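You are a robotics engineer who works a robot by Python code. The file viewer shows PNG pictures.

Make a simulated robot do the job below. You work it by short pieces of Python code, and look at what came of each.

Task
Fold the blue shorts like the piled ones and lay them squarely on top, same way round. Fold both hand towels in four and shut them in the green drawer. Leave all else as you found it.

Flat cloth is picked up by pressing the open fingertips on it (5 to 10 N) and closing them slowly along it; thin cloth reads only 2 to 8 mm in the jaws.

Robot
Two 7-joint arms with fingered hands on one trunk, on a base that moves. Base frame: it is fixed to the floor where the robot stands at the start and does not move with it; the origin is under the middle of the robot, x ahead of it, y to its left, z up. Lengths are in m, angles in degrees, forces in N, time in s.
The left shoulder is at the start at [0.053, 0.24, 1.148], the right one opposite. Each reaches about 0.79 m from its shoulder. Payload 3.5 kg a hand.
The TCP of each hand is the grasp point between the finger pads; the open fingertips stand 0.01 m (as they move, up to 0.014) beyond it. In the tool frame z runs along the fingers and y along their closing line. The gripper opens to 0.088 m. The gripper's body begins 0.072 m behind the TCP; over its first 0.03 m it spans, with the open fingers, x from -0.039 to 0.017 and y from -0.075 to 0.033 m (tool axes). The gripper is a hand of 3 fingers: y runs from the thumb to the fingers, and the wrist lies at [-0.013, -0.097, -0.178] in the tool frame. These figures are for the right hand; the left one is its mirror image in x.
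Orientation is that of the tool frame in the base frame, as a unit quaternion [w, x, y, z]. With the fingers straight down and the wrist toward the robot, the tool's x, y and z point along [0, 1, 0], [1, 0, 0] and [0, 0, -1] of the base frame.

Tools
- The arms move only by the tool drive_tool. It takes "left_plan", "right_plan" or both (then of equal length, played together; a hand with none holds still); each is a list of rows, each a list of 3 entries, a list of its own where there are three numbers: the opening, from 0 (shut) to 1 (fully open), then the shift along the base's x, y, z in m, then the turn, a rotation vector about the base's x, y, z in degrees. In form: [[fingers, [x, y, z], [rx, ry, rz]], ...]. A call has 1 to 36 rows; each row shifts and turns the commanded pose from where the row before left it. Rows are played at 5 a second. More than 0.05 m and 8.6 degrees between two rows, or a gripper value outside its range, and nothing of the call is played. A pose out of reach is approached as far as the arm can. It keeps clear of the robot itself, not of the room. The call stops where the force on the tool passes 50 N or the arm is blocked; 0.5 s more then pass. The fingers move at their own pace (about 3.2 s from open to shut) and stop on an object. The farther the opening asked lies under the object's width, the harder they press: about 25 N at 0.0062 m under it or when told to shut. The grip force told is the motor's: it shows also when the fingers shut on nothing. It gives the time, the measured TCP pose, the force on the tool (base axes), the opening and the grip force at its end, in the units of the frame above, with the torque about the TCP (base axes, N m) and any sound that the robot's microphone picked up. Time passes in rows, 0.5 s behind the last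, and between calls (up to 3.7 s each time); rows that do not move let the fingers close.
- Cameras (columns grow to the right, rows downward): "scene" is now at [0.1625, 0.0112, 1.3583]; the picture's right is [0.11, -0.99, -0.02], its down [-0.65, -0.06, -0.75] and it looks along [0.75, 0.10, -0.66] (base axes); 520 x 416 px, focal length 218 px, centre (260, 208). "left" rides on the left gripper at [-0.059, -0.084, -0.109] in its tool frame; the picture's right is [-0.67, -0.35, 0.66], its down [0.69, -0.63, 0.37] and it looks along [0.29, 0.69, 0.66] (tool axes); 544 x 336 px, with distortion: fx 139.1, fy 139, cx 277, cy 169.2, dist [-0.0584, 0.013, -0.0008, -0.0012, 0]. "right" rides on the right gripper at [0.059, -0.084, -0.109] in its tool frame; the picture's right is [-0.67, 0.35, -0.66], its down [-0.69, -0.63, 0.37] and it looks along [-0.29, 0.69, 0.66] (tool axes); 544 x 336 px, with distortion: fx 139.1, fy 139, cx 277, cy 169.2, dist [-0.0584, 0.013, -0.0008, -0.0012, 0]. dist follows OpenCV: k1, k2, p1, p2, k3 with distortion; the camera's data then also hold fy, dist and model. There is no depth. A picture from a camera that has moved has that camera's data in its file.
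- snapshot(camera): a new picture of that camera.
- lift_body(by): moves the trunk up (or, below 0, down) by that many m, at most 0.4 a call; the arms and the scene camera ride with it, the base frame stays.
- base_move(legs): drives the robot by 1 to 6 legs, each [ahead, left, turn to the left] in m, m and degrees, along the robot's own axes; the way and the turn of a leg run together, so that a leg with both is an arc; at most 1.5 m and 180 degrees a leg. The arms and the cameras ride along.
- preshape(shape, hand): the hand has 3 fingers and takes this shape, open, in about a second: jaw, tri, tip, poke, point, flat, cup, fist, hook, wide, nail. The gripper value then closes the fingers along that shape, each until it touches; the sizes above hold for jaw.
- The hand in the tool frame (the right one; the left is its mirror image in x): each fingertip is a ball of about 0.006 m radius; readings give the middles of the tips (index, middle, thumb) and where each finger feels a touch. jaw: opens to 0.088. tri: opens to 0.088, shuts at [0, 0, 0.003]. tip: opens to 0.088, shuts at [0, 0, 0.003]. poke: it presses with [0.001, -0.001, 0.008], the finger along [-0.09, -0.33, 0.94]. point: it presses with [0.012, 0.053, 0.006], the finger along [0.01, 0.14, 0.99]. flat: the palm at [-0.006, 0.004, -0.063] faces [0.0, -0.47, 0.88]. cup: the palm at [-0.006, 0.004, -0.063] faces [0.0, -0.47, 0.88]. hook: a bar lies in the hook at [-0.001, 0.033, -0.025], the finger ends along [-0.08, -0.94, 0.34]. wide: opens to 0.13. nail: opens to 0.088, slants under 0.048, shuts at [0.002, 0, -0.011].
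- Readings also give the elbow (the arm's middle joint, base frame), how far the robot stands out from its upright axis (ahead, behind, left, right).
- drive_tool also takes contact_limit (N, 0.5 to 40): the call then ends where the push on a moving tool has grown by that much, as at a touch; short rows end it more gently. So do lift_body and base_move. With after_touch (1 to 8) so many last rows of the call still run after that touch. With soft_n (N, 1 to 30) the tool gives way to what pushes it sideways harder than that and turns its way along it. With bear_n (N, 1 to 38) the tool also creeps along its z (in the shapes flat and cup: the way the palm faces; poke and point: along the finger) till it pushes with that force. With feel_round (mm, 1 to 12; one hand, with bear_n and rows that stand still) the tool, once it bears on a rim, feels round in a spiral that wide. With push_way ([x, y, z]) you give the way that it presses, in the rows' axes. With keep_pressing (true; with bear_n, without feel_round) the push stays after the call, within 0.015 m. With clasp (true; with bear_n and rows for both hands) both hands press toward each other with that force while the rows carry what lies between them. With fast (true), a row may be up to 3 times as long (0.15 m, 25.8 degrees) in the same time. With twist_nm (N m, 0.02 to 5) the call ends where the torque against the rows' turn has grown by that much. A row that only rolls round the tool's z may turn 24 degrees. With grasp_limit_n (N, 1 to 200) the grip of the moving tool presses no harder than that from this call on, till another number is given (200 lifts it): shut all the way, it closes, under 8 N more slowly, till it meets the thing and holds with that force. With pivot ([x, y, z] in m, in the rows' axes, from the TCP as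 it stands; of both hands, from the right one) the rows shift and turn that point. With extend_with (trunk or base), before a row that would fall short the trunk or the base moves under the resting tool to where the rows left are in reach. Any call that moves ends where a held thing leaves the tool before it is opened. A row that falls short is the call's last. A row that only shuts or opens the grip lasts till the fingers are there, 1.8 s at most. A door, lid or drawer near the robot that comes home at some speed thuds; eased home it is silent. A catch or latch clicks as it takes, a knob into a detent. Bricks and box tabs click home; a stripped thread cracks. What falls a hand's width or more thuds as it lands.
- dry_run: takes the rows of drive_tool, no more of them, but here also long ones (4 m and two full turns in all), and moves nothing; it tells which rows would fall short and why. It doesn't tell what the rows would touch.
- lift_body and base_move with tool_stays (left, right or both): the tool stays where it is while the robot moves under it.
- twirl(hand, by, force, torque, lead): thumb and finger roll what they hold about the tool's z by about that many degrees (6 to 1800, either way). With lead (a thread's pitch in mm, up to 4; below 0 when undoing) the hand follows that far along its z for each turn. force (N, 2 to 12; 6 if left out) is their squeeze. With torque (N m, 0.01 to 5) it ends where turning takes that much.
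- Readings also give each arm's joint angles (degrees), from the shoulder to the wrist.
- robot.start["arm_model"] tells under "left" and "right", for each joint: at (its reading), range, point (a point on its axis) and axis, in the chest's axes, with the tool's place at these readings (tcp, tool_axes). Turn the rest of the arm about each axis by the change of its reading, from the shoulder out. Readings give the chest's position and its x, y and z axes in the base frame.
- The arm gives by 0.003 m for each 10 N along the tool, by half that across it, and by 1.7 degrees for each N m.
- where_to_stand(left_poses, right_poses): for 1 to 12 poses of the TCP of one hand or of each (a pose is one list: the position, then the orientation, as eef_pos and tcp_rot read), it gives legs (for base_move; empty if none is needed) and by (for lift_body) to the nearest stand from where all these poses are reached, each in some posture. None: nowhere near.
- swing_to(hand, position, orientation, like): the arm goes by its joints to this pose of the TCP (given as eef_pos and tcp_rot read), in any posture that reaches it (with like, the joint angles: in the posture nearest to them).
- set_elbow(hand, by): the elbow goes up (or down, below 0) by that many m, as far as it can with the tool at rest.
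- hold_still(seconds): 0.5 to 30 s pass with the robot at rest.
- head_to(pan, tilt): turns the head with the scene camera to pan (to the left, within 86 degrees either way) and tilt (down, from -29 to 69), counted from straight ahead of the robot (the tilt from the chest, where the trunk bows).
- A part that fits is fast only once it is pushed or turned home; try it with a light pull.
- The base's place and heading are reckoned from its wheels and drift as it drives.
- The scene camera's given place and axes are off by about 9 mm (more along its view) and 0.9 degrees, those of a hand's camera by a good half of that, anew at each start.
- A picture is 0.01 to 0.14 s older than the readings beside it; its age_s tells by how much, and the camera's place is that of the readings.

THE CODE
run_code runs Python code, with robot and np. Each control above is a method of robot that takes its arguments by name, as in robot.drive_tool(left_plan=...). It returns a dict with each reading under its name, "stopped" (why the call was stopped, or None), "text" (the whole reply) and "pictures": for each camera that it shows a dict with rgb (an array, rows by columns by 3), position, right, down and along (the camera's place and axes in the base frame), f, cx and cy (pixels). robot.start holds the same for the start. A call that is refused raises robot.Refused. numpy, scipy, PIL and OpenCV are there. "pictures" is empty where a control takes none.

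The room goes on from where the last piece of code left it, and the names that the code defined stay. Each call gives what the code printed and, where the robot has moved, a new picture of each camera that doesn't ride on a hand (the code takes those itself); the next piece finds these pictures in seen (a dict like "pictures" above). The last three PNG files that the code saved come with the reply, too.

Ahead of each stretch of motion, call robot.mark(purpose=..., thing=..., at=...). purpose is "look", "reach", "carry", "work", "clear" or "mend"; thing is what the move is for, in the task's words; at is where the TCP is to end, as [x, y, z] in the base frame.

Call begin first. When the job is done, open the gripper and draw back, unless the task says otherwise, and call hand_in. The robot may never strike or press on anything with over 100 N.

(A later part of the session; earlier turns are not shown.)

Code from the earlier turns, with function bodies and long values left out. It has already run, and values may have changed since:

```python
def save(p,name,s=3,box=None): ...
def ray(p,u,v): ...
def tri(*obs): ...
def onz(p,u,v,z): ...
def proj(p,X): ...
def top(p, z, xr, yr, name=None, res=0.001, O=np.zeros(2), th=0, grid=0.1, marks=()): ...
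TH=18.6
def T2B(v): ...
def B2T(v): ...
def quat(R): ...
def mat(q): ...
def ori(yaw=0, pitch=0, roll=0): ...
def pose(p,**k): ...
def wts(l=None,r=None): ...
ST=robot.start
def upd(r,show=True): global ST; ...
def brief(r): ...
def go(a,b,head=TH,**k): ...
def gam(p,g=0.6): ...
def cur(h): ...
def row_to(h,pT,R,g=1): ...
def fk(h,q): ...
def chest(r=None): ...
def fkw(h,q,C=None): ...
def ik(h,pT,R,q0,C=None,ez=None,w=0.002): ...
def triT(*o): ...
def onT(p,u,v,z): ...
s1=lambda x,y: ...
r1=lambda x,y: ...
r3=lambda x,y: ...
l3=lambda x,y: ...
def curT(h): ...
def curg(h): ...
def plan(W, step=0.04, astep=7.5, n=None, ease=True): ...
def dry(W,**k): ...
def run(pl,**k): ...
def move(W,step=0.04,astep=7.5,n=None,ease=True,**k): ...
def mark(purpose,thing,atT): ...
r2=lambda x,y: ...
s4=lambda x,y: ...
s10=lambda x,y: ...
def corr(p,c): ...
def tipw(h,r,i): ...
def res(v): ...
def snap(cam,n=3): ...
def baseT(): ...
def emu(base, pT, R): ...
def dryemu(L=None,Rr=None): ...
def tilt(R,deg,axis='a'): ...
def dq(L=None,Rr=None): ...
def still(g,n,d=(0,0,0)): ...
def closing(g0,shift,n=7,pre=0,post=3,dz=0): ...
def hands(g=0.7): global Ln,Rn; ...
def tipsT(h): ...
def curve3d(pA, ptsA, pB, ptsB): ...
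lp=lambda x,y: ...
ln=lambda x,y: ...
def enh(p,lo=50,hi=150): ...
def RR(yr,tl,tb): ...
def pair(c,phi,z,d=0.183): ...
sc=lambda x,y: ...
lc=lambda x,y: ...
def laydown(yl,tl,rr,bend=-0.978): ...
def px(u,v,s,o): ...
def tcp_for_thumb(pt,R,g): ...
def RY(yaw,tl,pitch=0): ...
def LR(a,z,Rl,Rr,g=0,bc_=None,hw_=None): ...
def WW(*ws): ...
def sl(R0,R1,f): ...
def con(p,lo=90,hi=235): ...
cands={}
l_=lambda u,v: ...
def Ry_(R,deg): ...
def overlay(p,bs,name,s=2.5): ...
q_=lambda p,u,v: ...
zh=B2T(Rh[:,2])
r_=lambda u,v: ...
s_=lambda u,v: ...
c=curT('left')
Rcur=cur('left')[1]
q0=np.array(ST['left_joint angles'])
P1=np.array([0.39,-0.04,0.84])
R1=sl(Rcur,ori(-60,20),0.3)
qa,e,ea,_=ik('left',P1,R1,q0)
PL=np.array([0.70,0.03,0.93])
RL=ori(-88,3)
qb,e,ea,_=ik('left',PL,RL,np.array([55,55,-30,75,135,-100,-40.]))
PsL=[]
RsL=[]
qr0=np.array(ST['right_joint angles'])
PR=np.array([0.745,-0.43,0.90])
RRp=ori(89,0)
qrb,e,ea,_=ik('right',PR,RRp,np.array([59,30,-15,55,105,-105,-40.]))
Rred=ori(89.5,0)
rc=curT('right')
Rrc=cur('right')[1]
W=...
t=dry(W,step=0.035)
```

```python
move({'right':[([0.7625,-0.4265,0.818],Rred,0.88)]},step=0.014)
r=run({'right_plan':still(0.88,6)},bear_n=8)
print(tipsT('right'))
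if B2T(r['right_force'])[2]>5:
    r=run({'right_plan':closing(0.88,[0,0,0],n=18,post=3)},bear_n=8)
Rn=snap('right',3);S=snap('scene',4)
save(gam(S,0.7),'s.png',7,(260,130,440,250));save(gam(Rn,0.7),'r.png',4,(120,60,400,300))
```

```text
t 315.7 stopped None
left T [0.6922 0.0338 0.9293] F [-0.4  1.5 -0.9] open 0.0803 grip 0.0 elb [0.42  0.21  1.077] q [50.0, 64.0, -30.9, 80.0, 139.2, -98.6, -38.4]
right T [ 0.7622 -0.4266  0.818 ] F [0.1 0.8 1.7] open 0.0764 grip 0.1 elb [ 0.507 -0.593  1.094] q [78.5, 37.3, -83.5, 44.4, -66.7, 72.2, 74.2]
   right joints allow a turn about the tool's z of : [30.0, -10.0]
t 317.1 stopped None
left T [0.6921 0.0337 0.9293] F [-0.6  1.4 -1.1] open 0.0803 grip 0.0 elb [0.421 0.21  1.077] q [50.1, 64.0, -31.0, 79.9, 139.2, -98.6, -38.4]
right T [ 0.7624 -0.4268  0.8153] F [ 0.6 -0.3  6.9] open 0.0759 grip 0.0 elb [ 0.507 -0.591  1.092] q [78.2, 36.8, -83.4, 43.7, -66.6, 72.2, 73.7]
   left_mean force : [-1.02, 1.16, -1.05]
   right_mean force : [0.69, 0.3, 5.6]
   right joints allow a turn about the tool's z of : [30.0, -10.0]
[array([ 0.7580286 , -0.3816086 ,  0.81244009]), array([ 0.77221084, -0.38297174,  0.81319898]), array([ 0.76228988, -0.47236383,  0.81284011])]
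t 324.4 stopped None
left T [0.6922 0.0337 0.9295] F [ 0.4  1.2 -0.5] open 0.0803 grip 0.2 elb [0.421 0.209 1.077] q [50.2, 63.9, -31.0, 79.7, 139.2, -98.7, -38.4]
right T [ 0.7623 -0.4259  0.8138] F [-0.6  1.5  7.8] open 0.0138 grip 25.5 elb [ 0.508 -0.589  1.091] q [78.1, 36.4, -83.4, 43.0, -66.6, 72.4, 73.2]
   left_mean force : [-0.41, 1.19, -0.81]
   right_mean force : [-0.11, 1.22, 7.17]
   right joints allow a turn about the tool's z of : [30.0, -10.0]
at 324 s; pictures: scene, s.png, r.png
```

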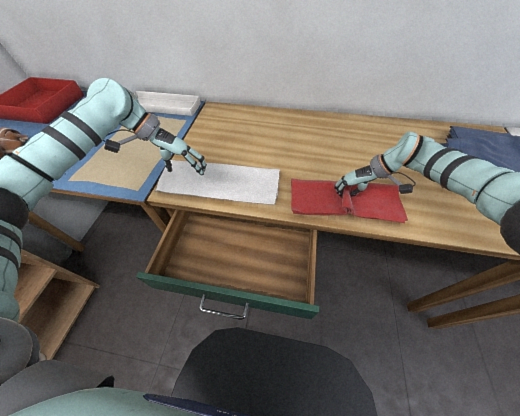

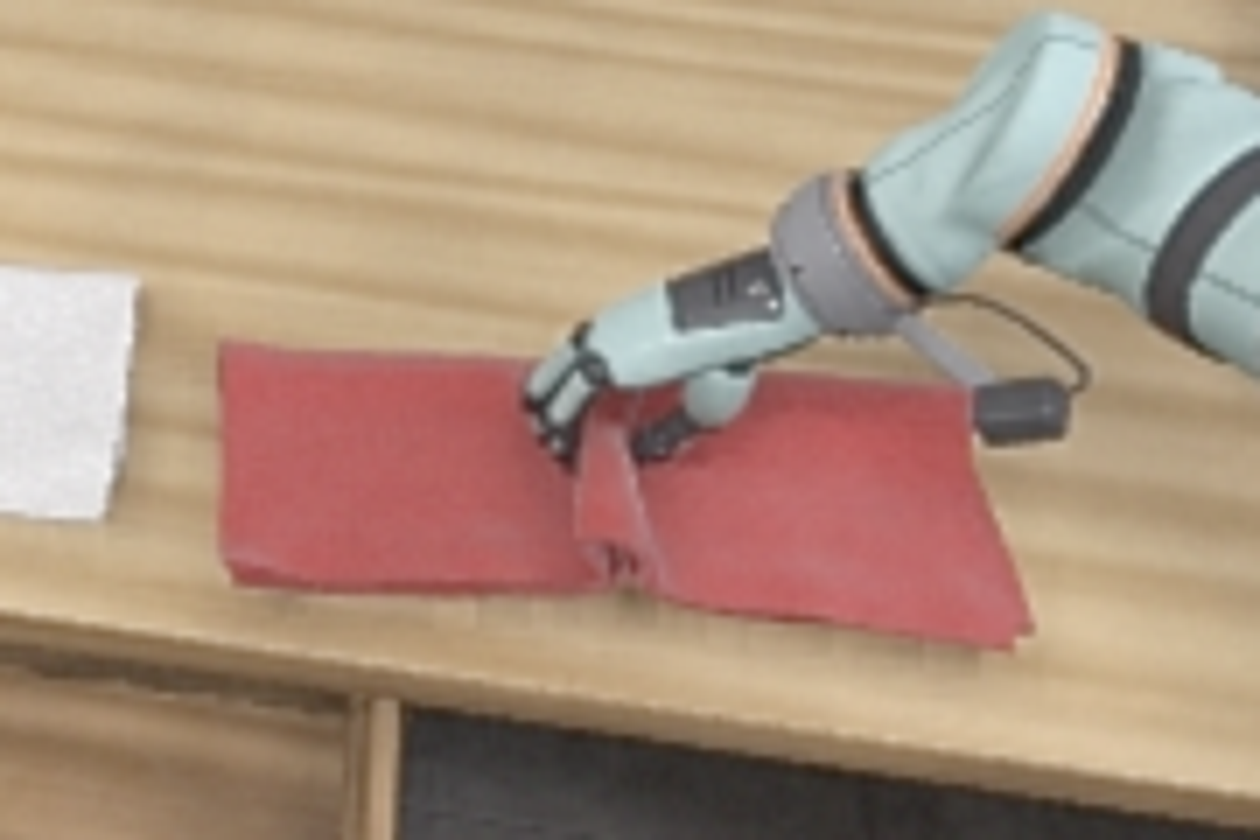

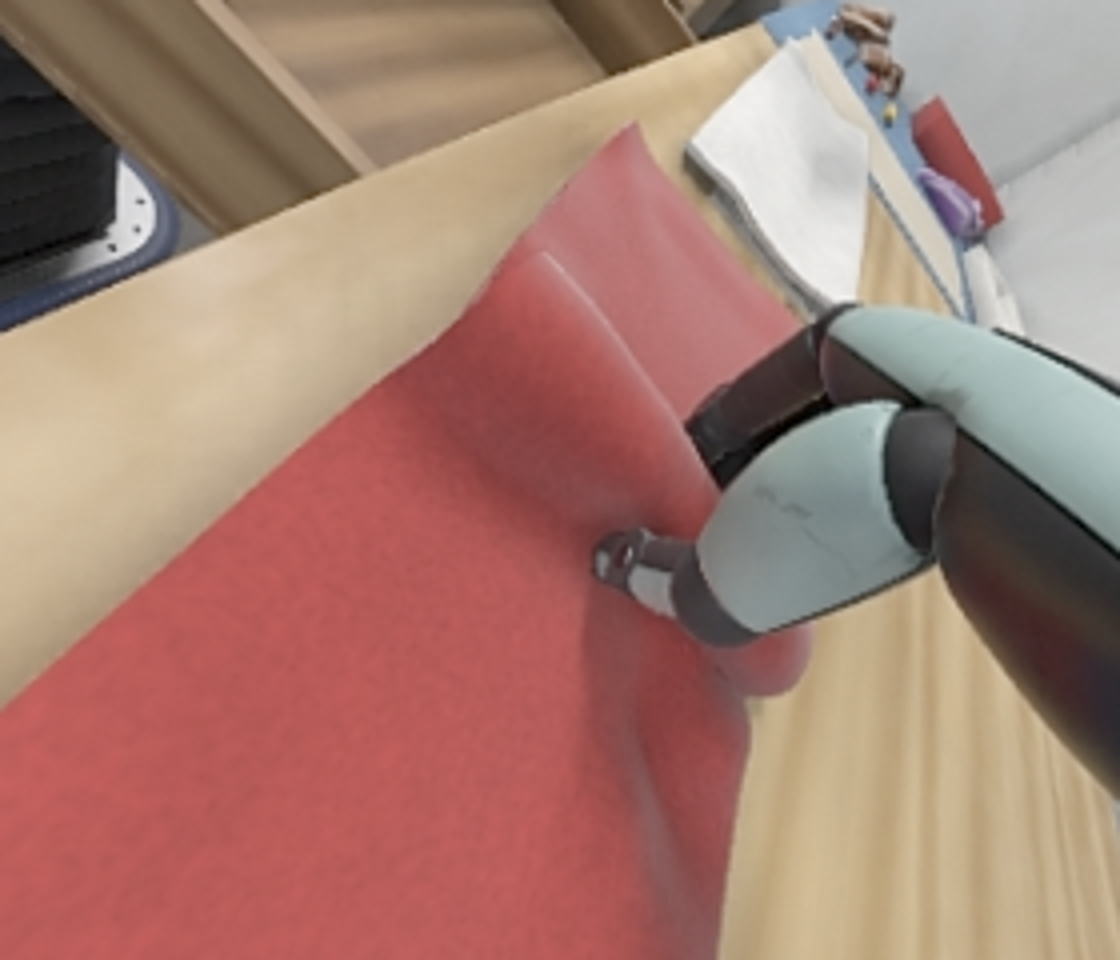

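```python
Rd=ori(87.6,0)
W={'right':[([0.7623,-0.426,0.90],Rred,0),([0.75,-0.42,0.985],Rred,0),([0.65,-0.36,1.0],Rd,0),([0.55,-0.295,0.975],Rd,0)]}
t=dry(W,step=0.018)
if t.startswith('every'):
    mark('work','red hand towel',[0.55,-0.295,0.975]);move(W,step=0.018)
    S=snap('scene',3);Ln=snap('left',3);Rn=snap('right',3)
    save(gam(S,0.7),'s.png',5,(200,150,440,340));save(gam(Ln,0.7),'l.png',6,(200,0,400,170));save(gam(Rn,0.7),'r.png',2.5)
```

```text
26 rows: every row is in reach
t 330.4 stopped None
left T [0.6924 0.0334 0.9293] F [-0.2  1.  -0.4] open 0.0803 grip 0.1 elb [0.421 0.21  1.077] q [50.2, 63.9, -31.0, 79.8, 139.2, -98.6, -38.4]
right T [ 0.5495 -0.2952  0.972 ] F [0.7 0.7 0.2] open 0.0108 grip 25.2 elb [ 0.476 -0.66   1.221] q [97.8, 58.8, -87.3, 120.6, -88.6, 45.6, 154.6]
   right joints allow a turn about the tool's z of : [0.0, -360.0]
at 331 s; pictures: scene, s.png, l.png, r.png
```

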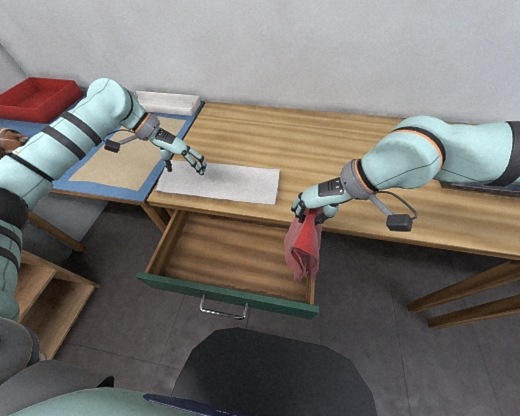

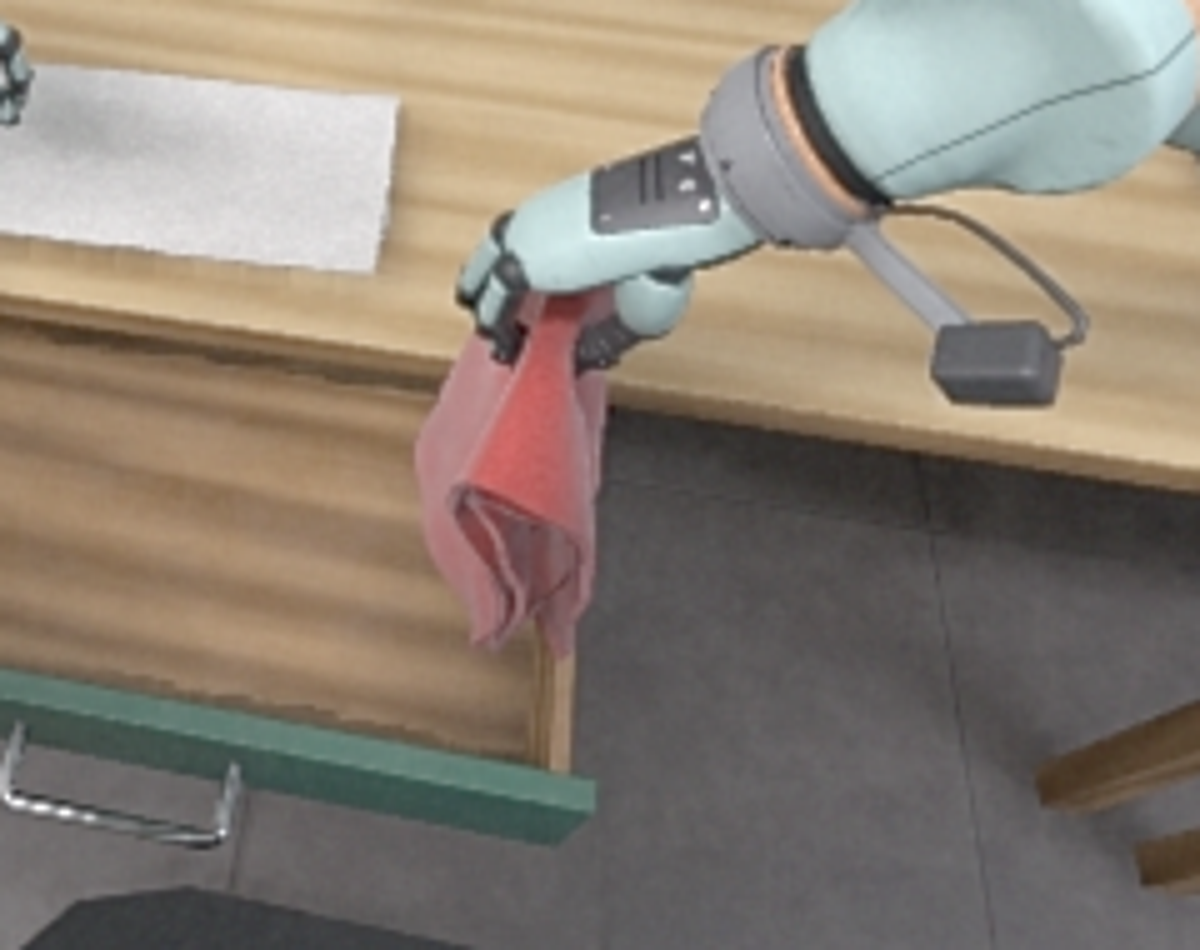

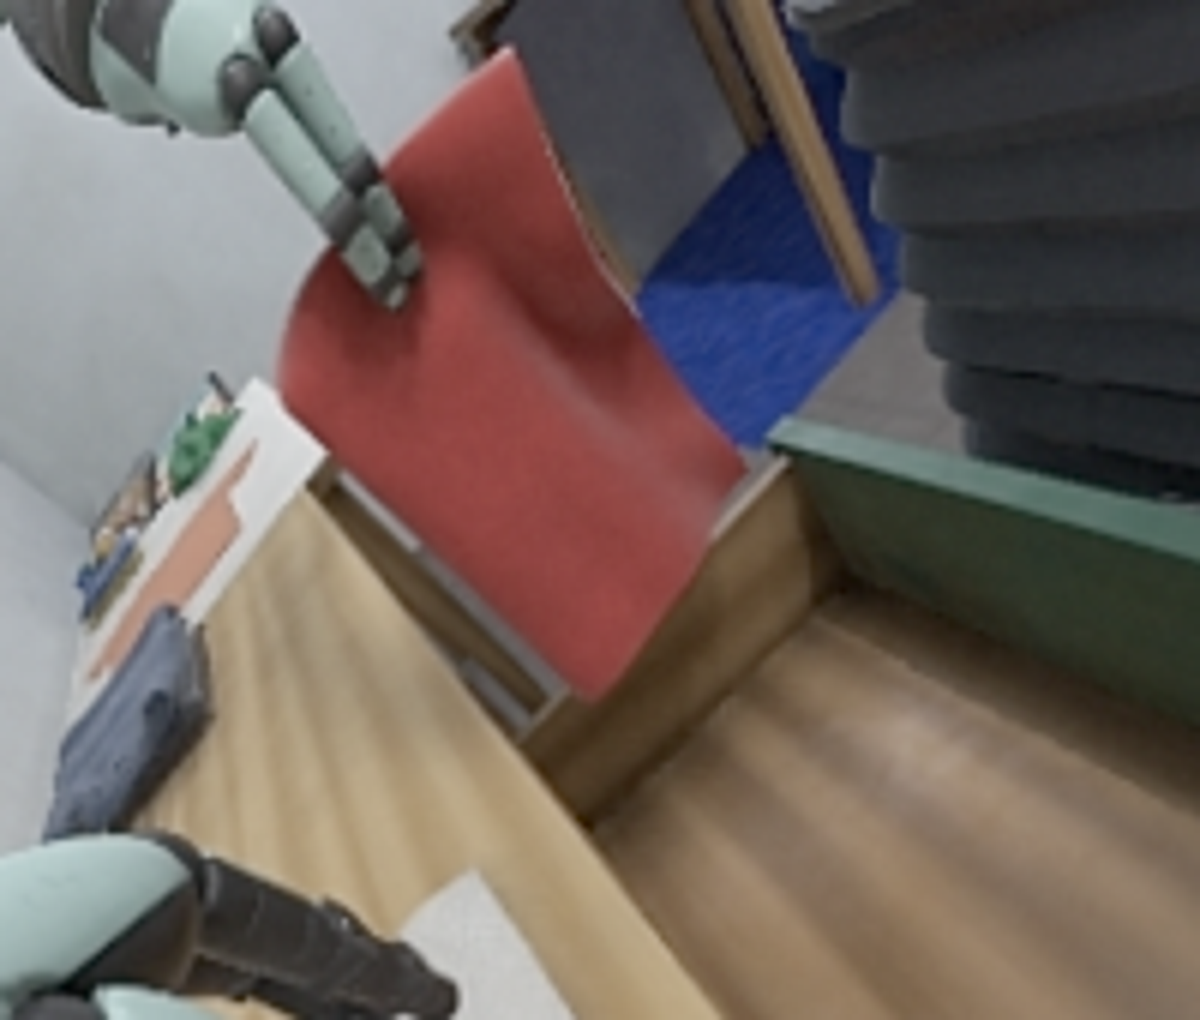

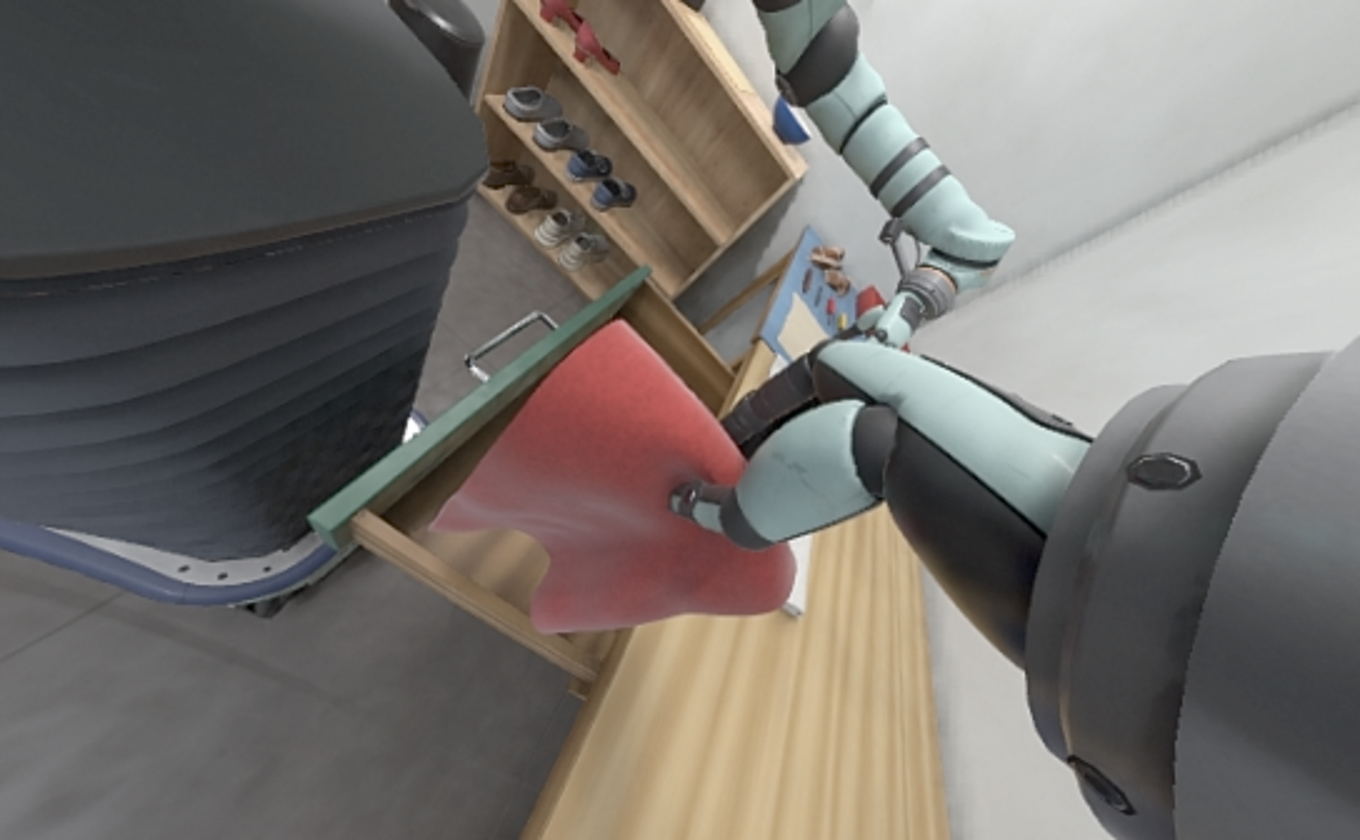

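```python
S=snap('scene',4);Ln=snap('left',4);Rn=snap('right',4)
save(gam(S,0.7),'s.png',10,(265,195,345,295));save(gam(Ln,0.7),'l.png',7,(230,0,350,130));save(gam(Rn,0.7),'r.png',6,(150,110,340,280))
```

```text
at 331 s; pictures: s.png, l.png, r.png
```

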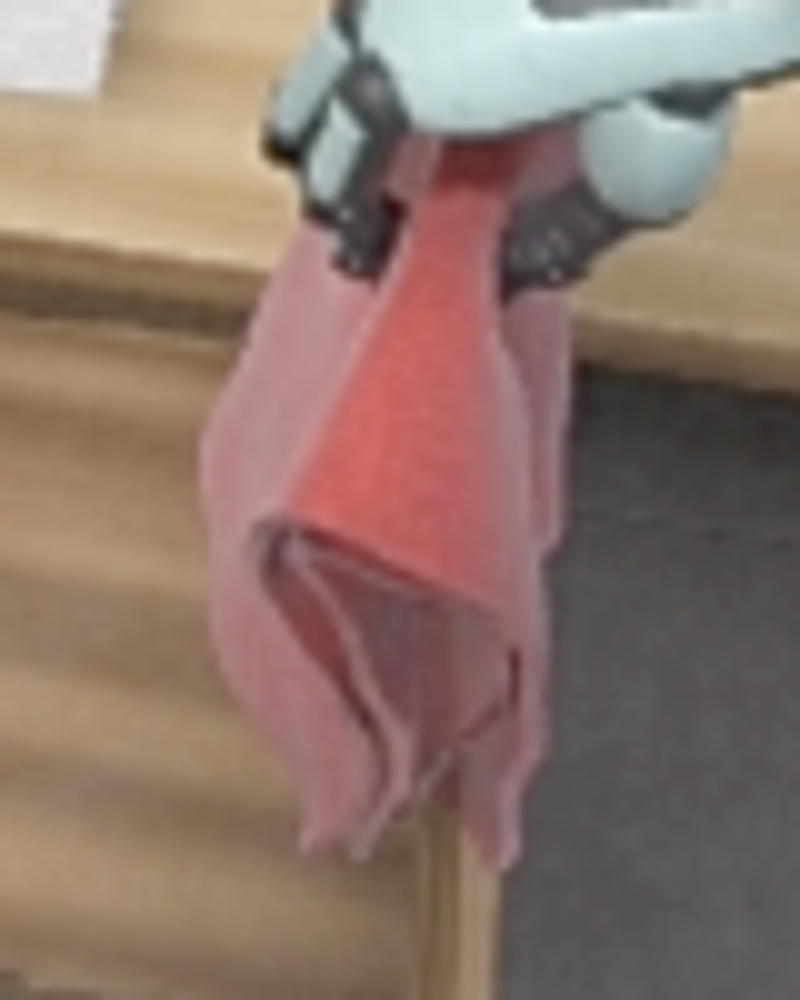

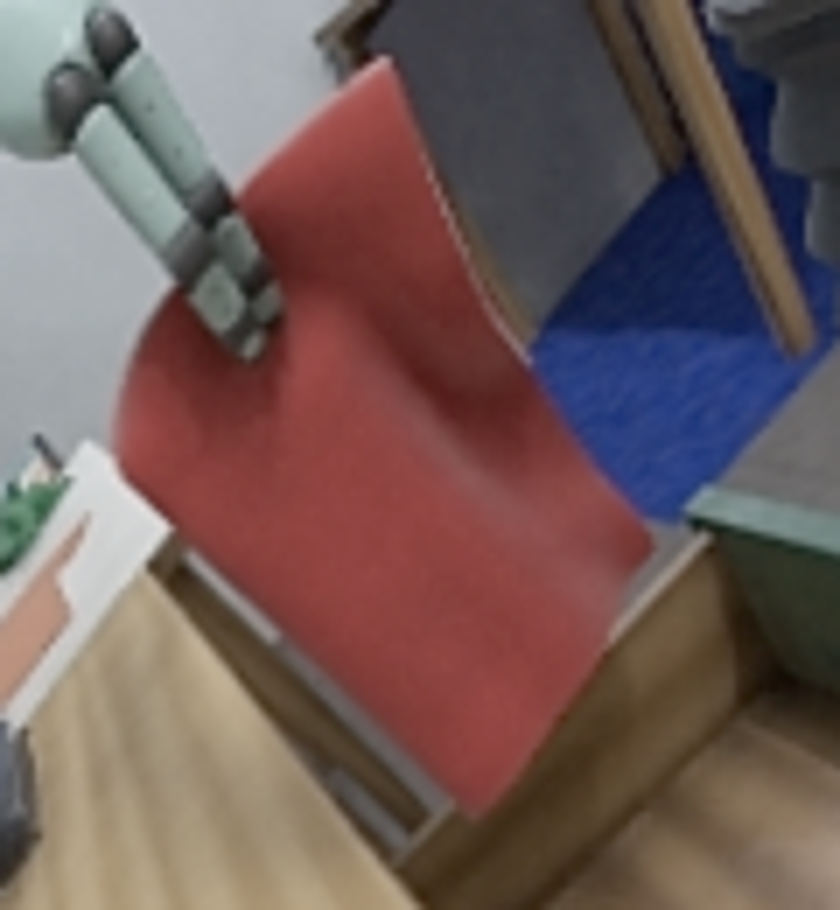

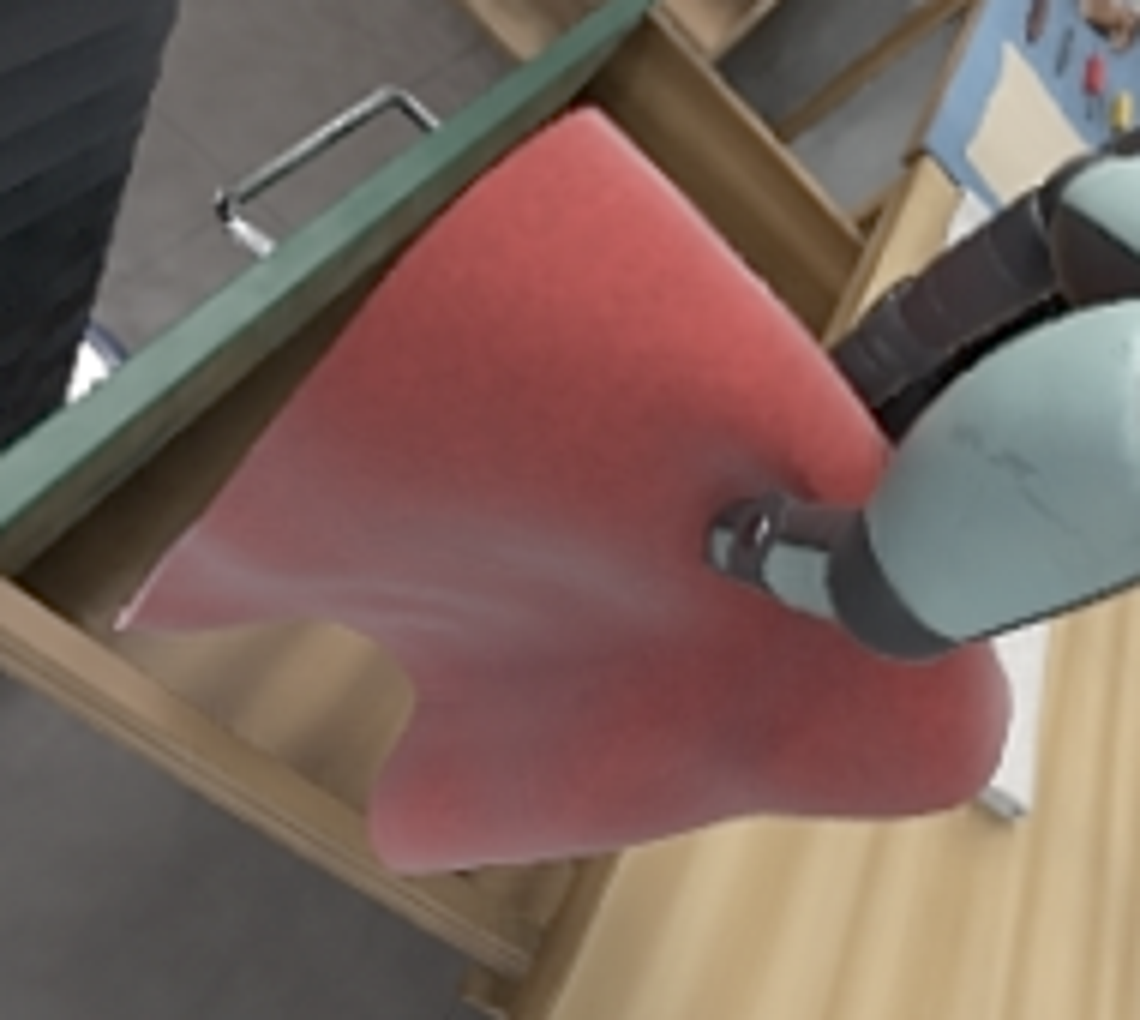

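```python
s_=lambda u,v:(S,*px(u,v,10,(265,195)));l_=lambda u,v:(Ln,*px(u,v,7,(230,0)));r_=lambda u,v:(Rn,*px(u,v,6,(150,110)))
print('left half near',triT(s_(308,852),l_(655,548)))
print('left half far',triT(s_(205,440),l_(475,820)),triT(s_(205,500),l_(475,820)))
print('right half near',triT(s_(508,865),r_(118,628)))
print('right half far',triT(s_(555,545),r_(385,865)))
print('ridge near',triT(s_(262,522),l_(388,58)))
W={'right':[([0.552,-0.298,0.90],Rd,0),([0.551,-0.315,0.845],Rd,0),([0.553,-0.255,0.795],ori(87.6,-8),0),([0.555,-0.195,0.745],ori(87.6,-18),0),([0.557,-0.158,0.705],ori(87.6,-25),0),([0.558,-0.12,0.705],ori(87.6,-25),0)]}
t=dry(W,step=0.015)
```

```text
left half near (array([ 0.4884, -0.2892,  0.8018]), [0.0018, 0.0018])
left half far (array([ 0.6094, -0.2566,  0.7919]), [0.0079, 0.0079]) (array([ 0.6025, -0.2608,  0.7847]), [0.0155, 0.0155])
right half near (array([ 0.4856, -0.3328,  0.8187]), [0.001, 0.001])
right half far (array([ 0.5784, -0.3467,  0.8046]), [0.0022, 0.0022])
ridge near (array([ 0.49  , -0.2624,  0.9812]), [0.0046, 0.0046])
29 rows: every row is in reach
at 331 s; pictures: scene
```

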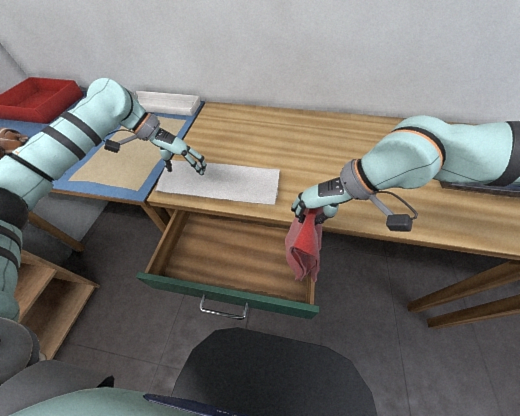

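```python
W={'right':[([0.553,-0.272,0.945],Rd,0),([0.553,-0.274,0.895],Rd,0),([0.552,-0.295,0.853],Rd,0),([0.554,-0.235,0.836],ori(87.6,-4),0),([0.556,-0.18,0.80],ori(87.6,-10),0),([0.558,-0.135,0.755],ori(87.6,-17),0),([0.559,-0.10,0.705],ori(87.6,-24),0)]}
t=dry(W,step=0.014)
if t.startswith('every'):
    mark('carry','red hand towel',[0.559,-0.10,0.705]);move(W,step=0.014)
    S=snap('scene',4);Ln=snap('left',3);Rn=snap('right',3)
    save(gam(S,0.7),'s.png',6,(170,180,370,330));save(gam(Ln,0.7),'l.png',5,(250,30,500,230));save(gam(Rn,0.7),'r.png',2.5)
```

```text
31 rows: every row is in reach
t 338.2 stopped None
left T [0.6925 0.0335 0.9293] F [ 0.1  0.3 -0.6] open 0.0803 grip 0.1 elb [0.422 0.208 1.078] q [50.2, 63.8, -31.1, 79.8, 139.0, -98.6, -38.2]
right T [ 0.5598 -0.1001  0.7043] F [0.5 1.3 2.5] open 0.006 grip 24.7 elb [ 0.466 -0.355  1.034] q [79.3, -11.1, -94.8, 44.0, -112.4, 61.1, 147.3]
   right joints allow a turn about the tool's z of : [10.0, -10.0]
at 338 s; pictures: scene, s.png, l.png, r.png
```

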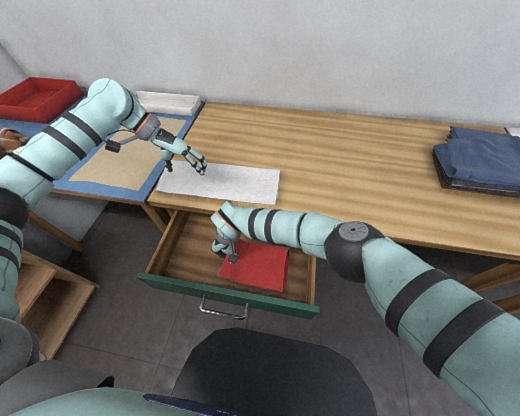

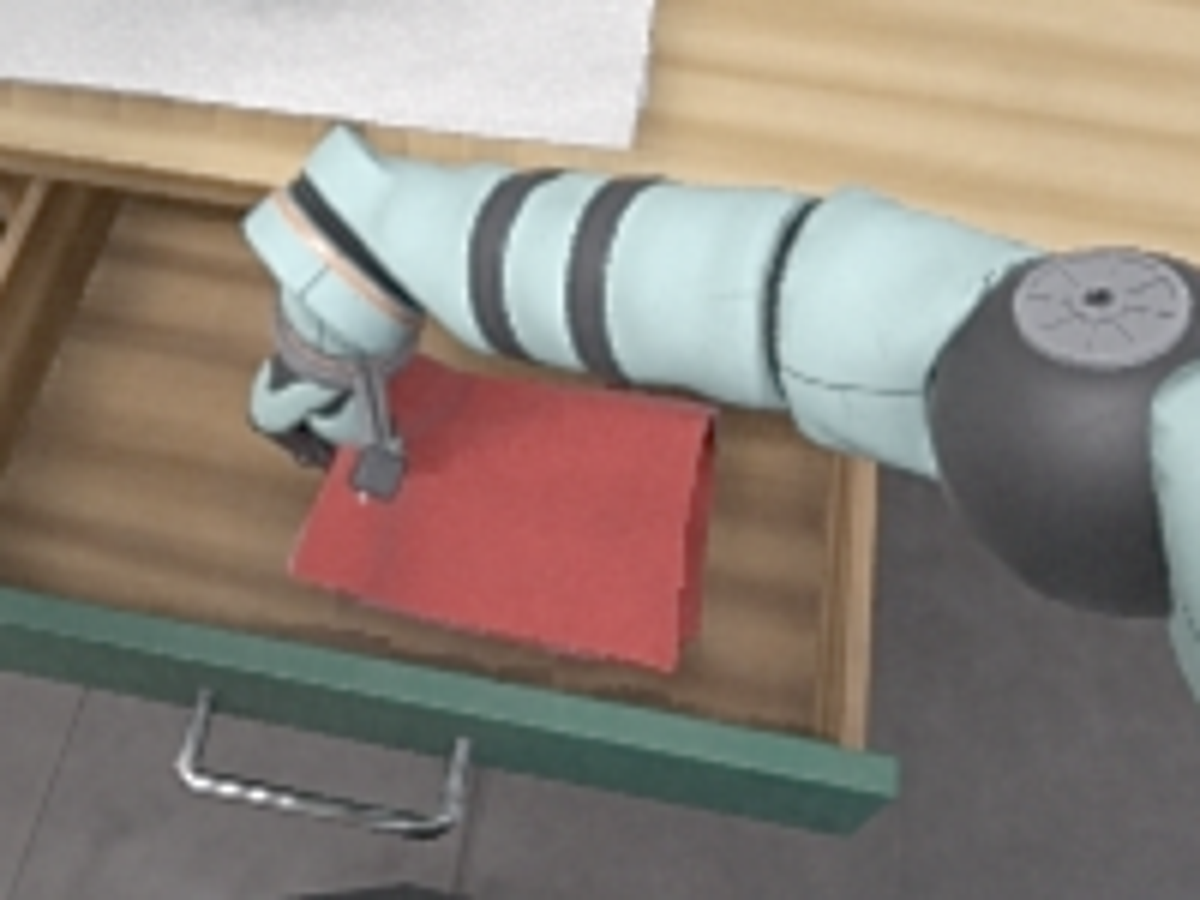

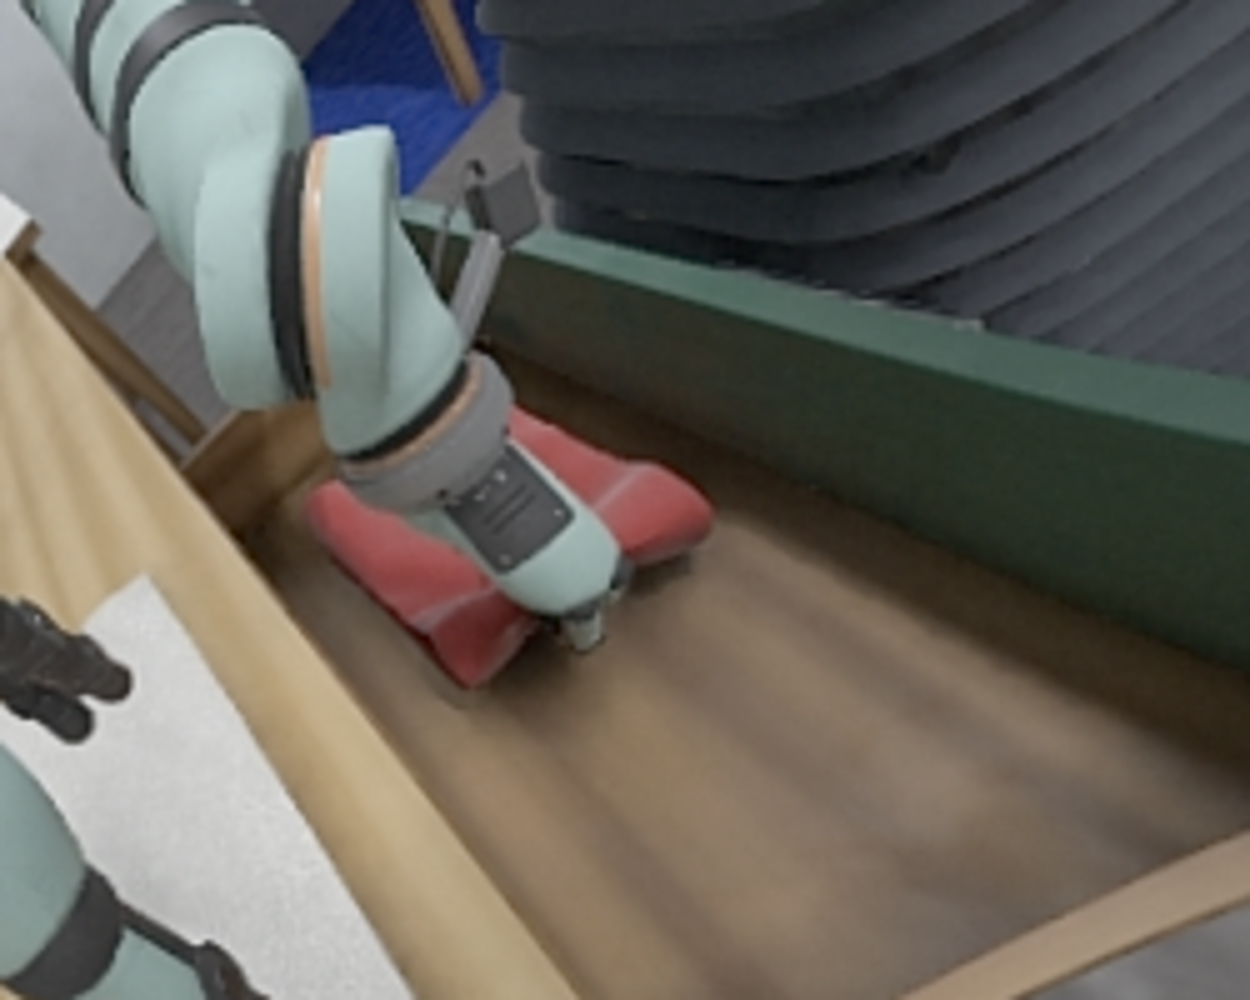

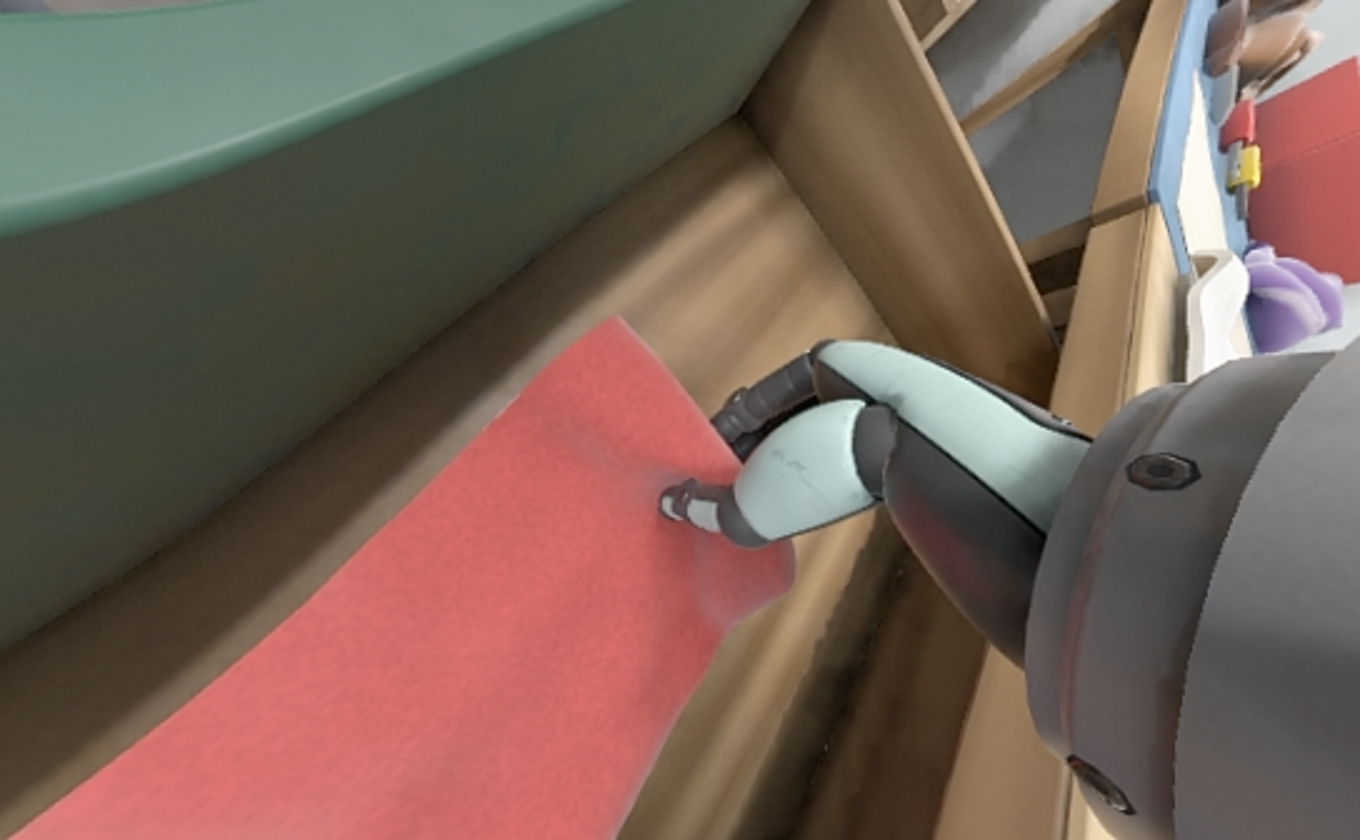

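```python
top(gam(S,0.7),0.684,(0.42,0.70),(-0.38,0.02),'t.png',res=0.0004,th=TH,grid=0.02)
save(gam(Rn,0.6),'r.png',2.5)
```

```text
at 338 s; pictures: t.png, r.png
```

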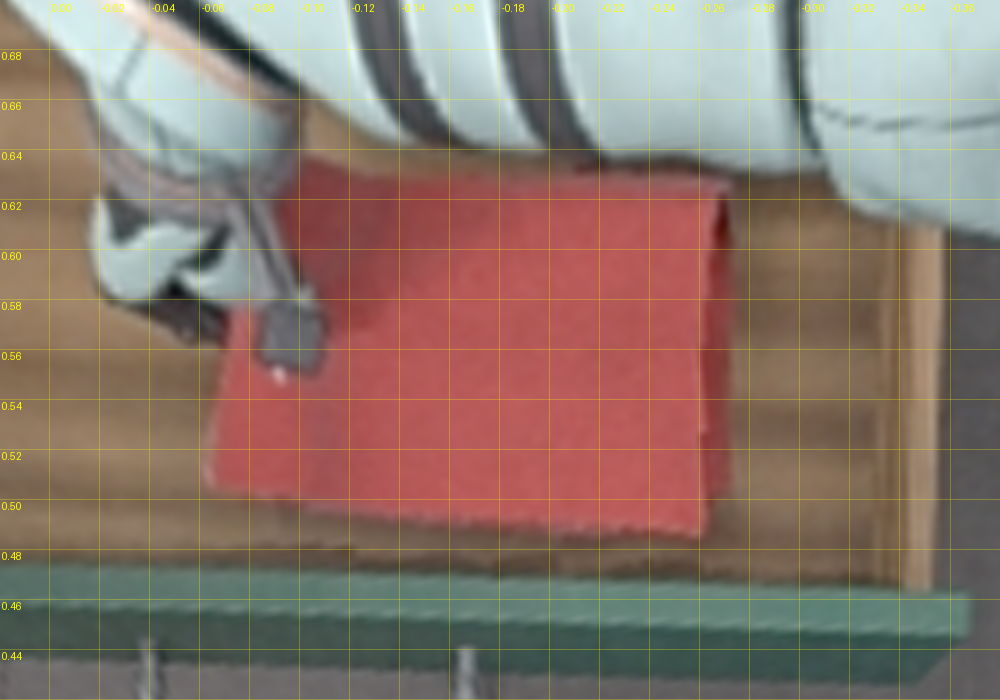

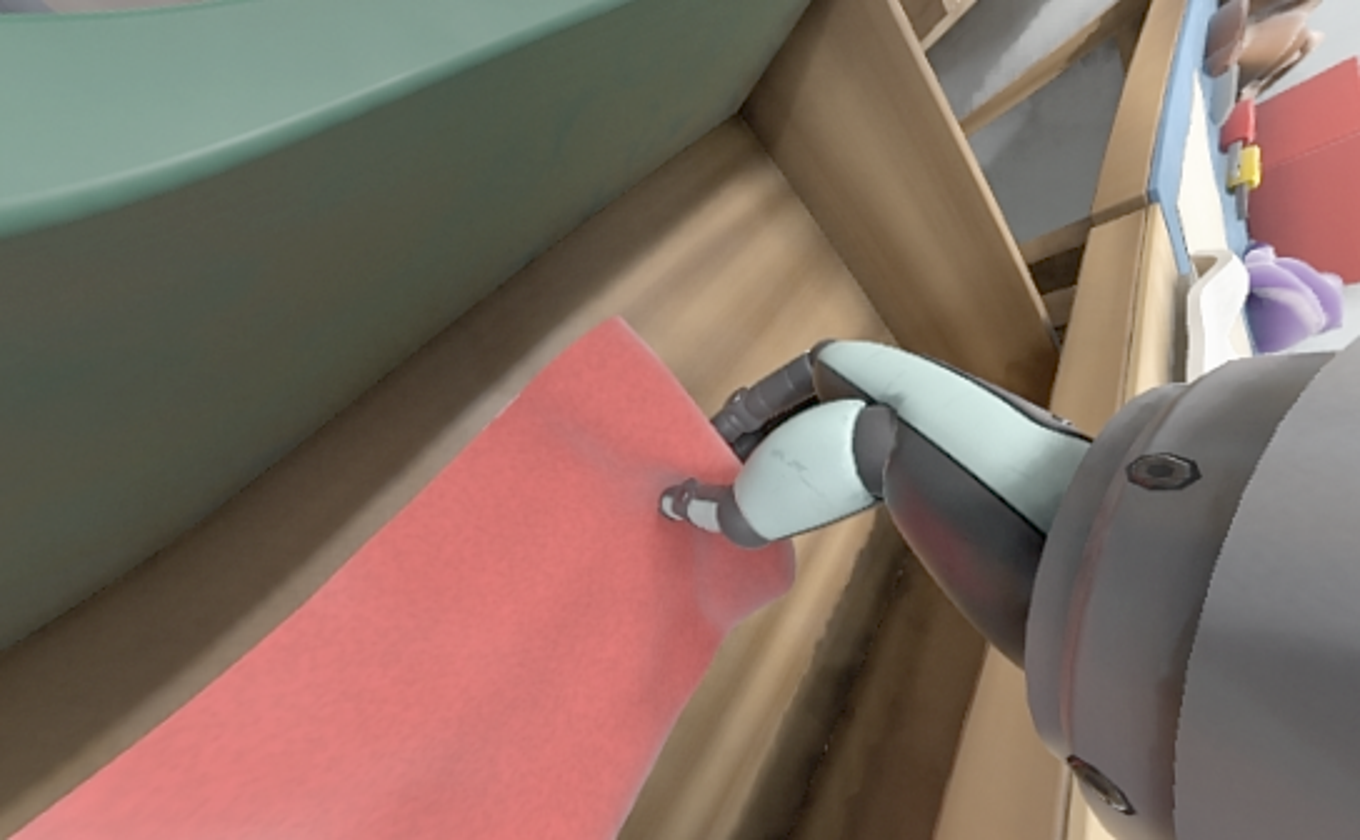

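```python
Rp=ori(87.6,-30)
W={'right':[([0.559,-0.112,0.698],Rp,0),([0.5575,-0.15,0.697],Rp,0)]}
t=dry(W,step=0.008)
if t.startswith('every'):
    mark('carry','red hand towel',[0.5575,-0.15,0.697]);move(W,step=0.008)
    S=snap('scene',4);Ln=snap('left',3);Rn=snap('right',3)
    top(gam(S,0.7),0.684,(0.42,0.70),(-0.38,0.02),'t.png',res=0.0004,th=TH,grid=0.02);save(gam(Ln,0.7),'l.png',5,(250,30,500,230));save(gam(Rn,0.7),'r.png',2.5)
```

```text
8 rows: every row is in reach
t 340.4 stopped None
left T [0.6924 0.0337 0.9293] F [ 0.3  0.5 -0.7] open 0.0803 grip 0.0 elb [0.422 0.209 1.077] q [50.3, 63.9, -31.0, 80.0, 139.2, -98.6, -38.2]
right T [ 0.5573 -0.15    0.6973] F [0.5 2.1 2.4] open 0.006 grip 25.1 elb [ 0.479 -0.391  1.026] q [76.8, -4.0, -93.0, 54.2, -122.8, 69.2, 149.5]
   right joints allow a turn about the tool's z of : [10.0, -20.0]
at 340 s; pictures: scene, t.png, l.png, r.png
```

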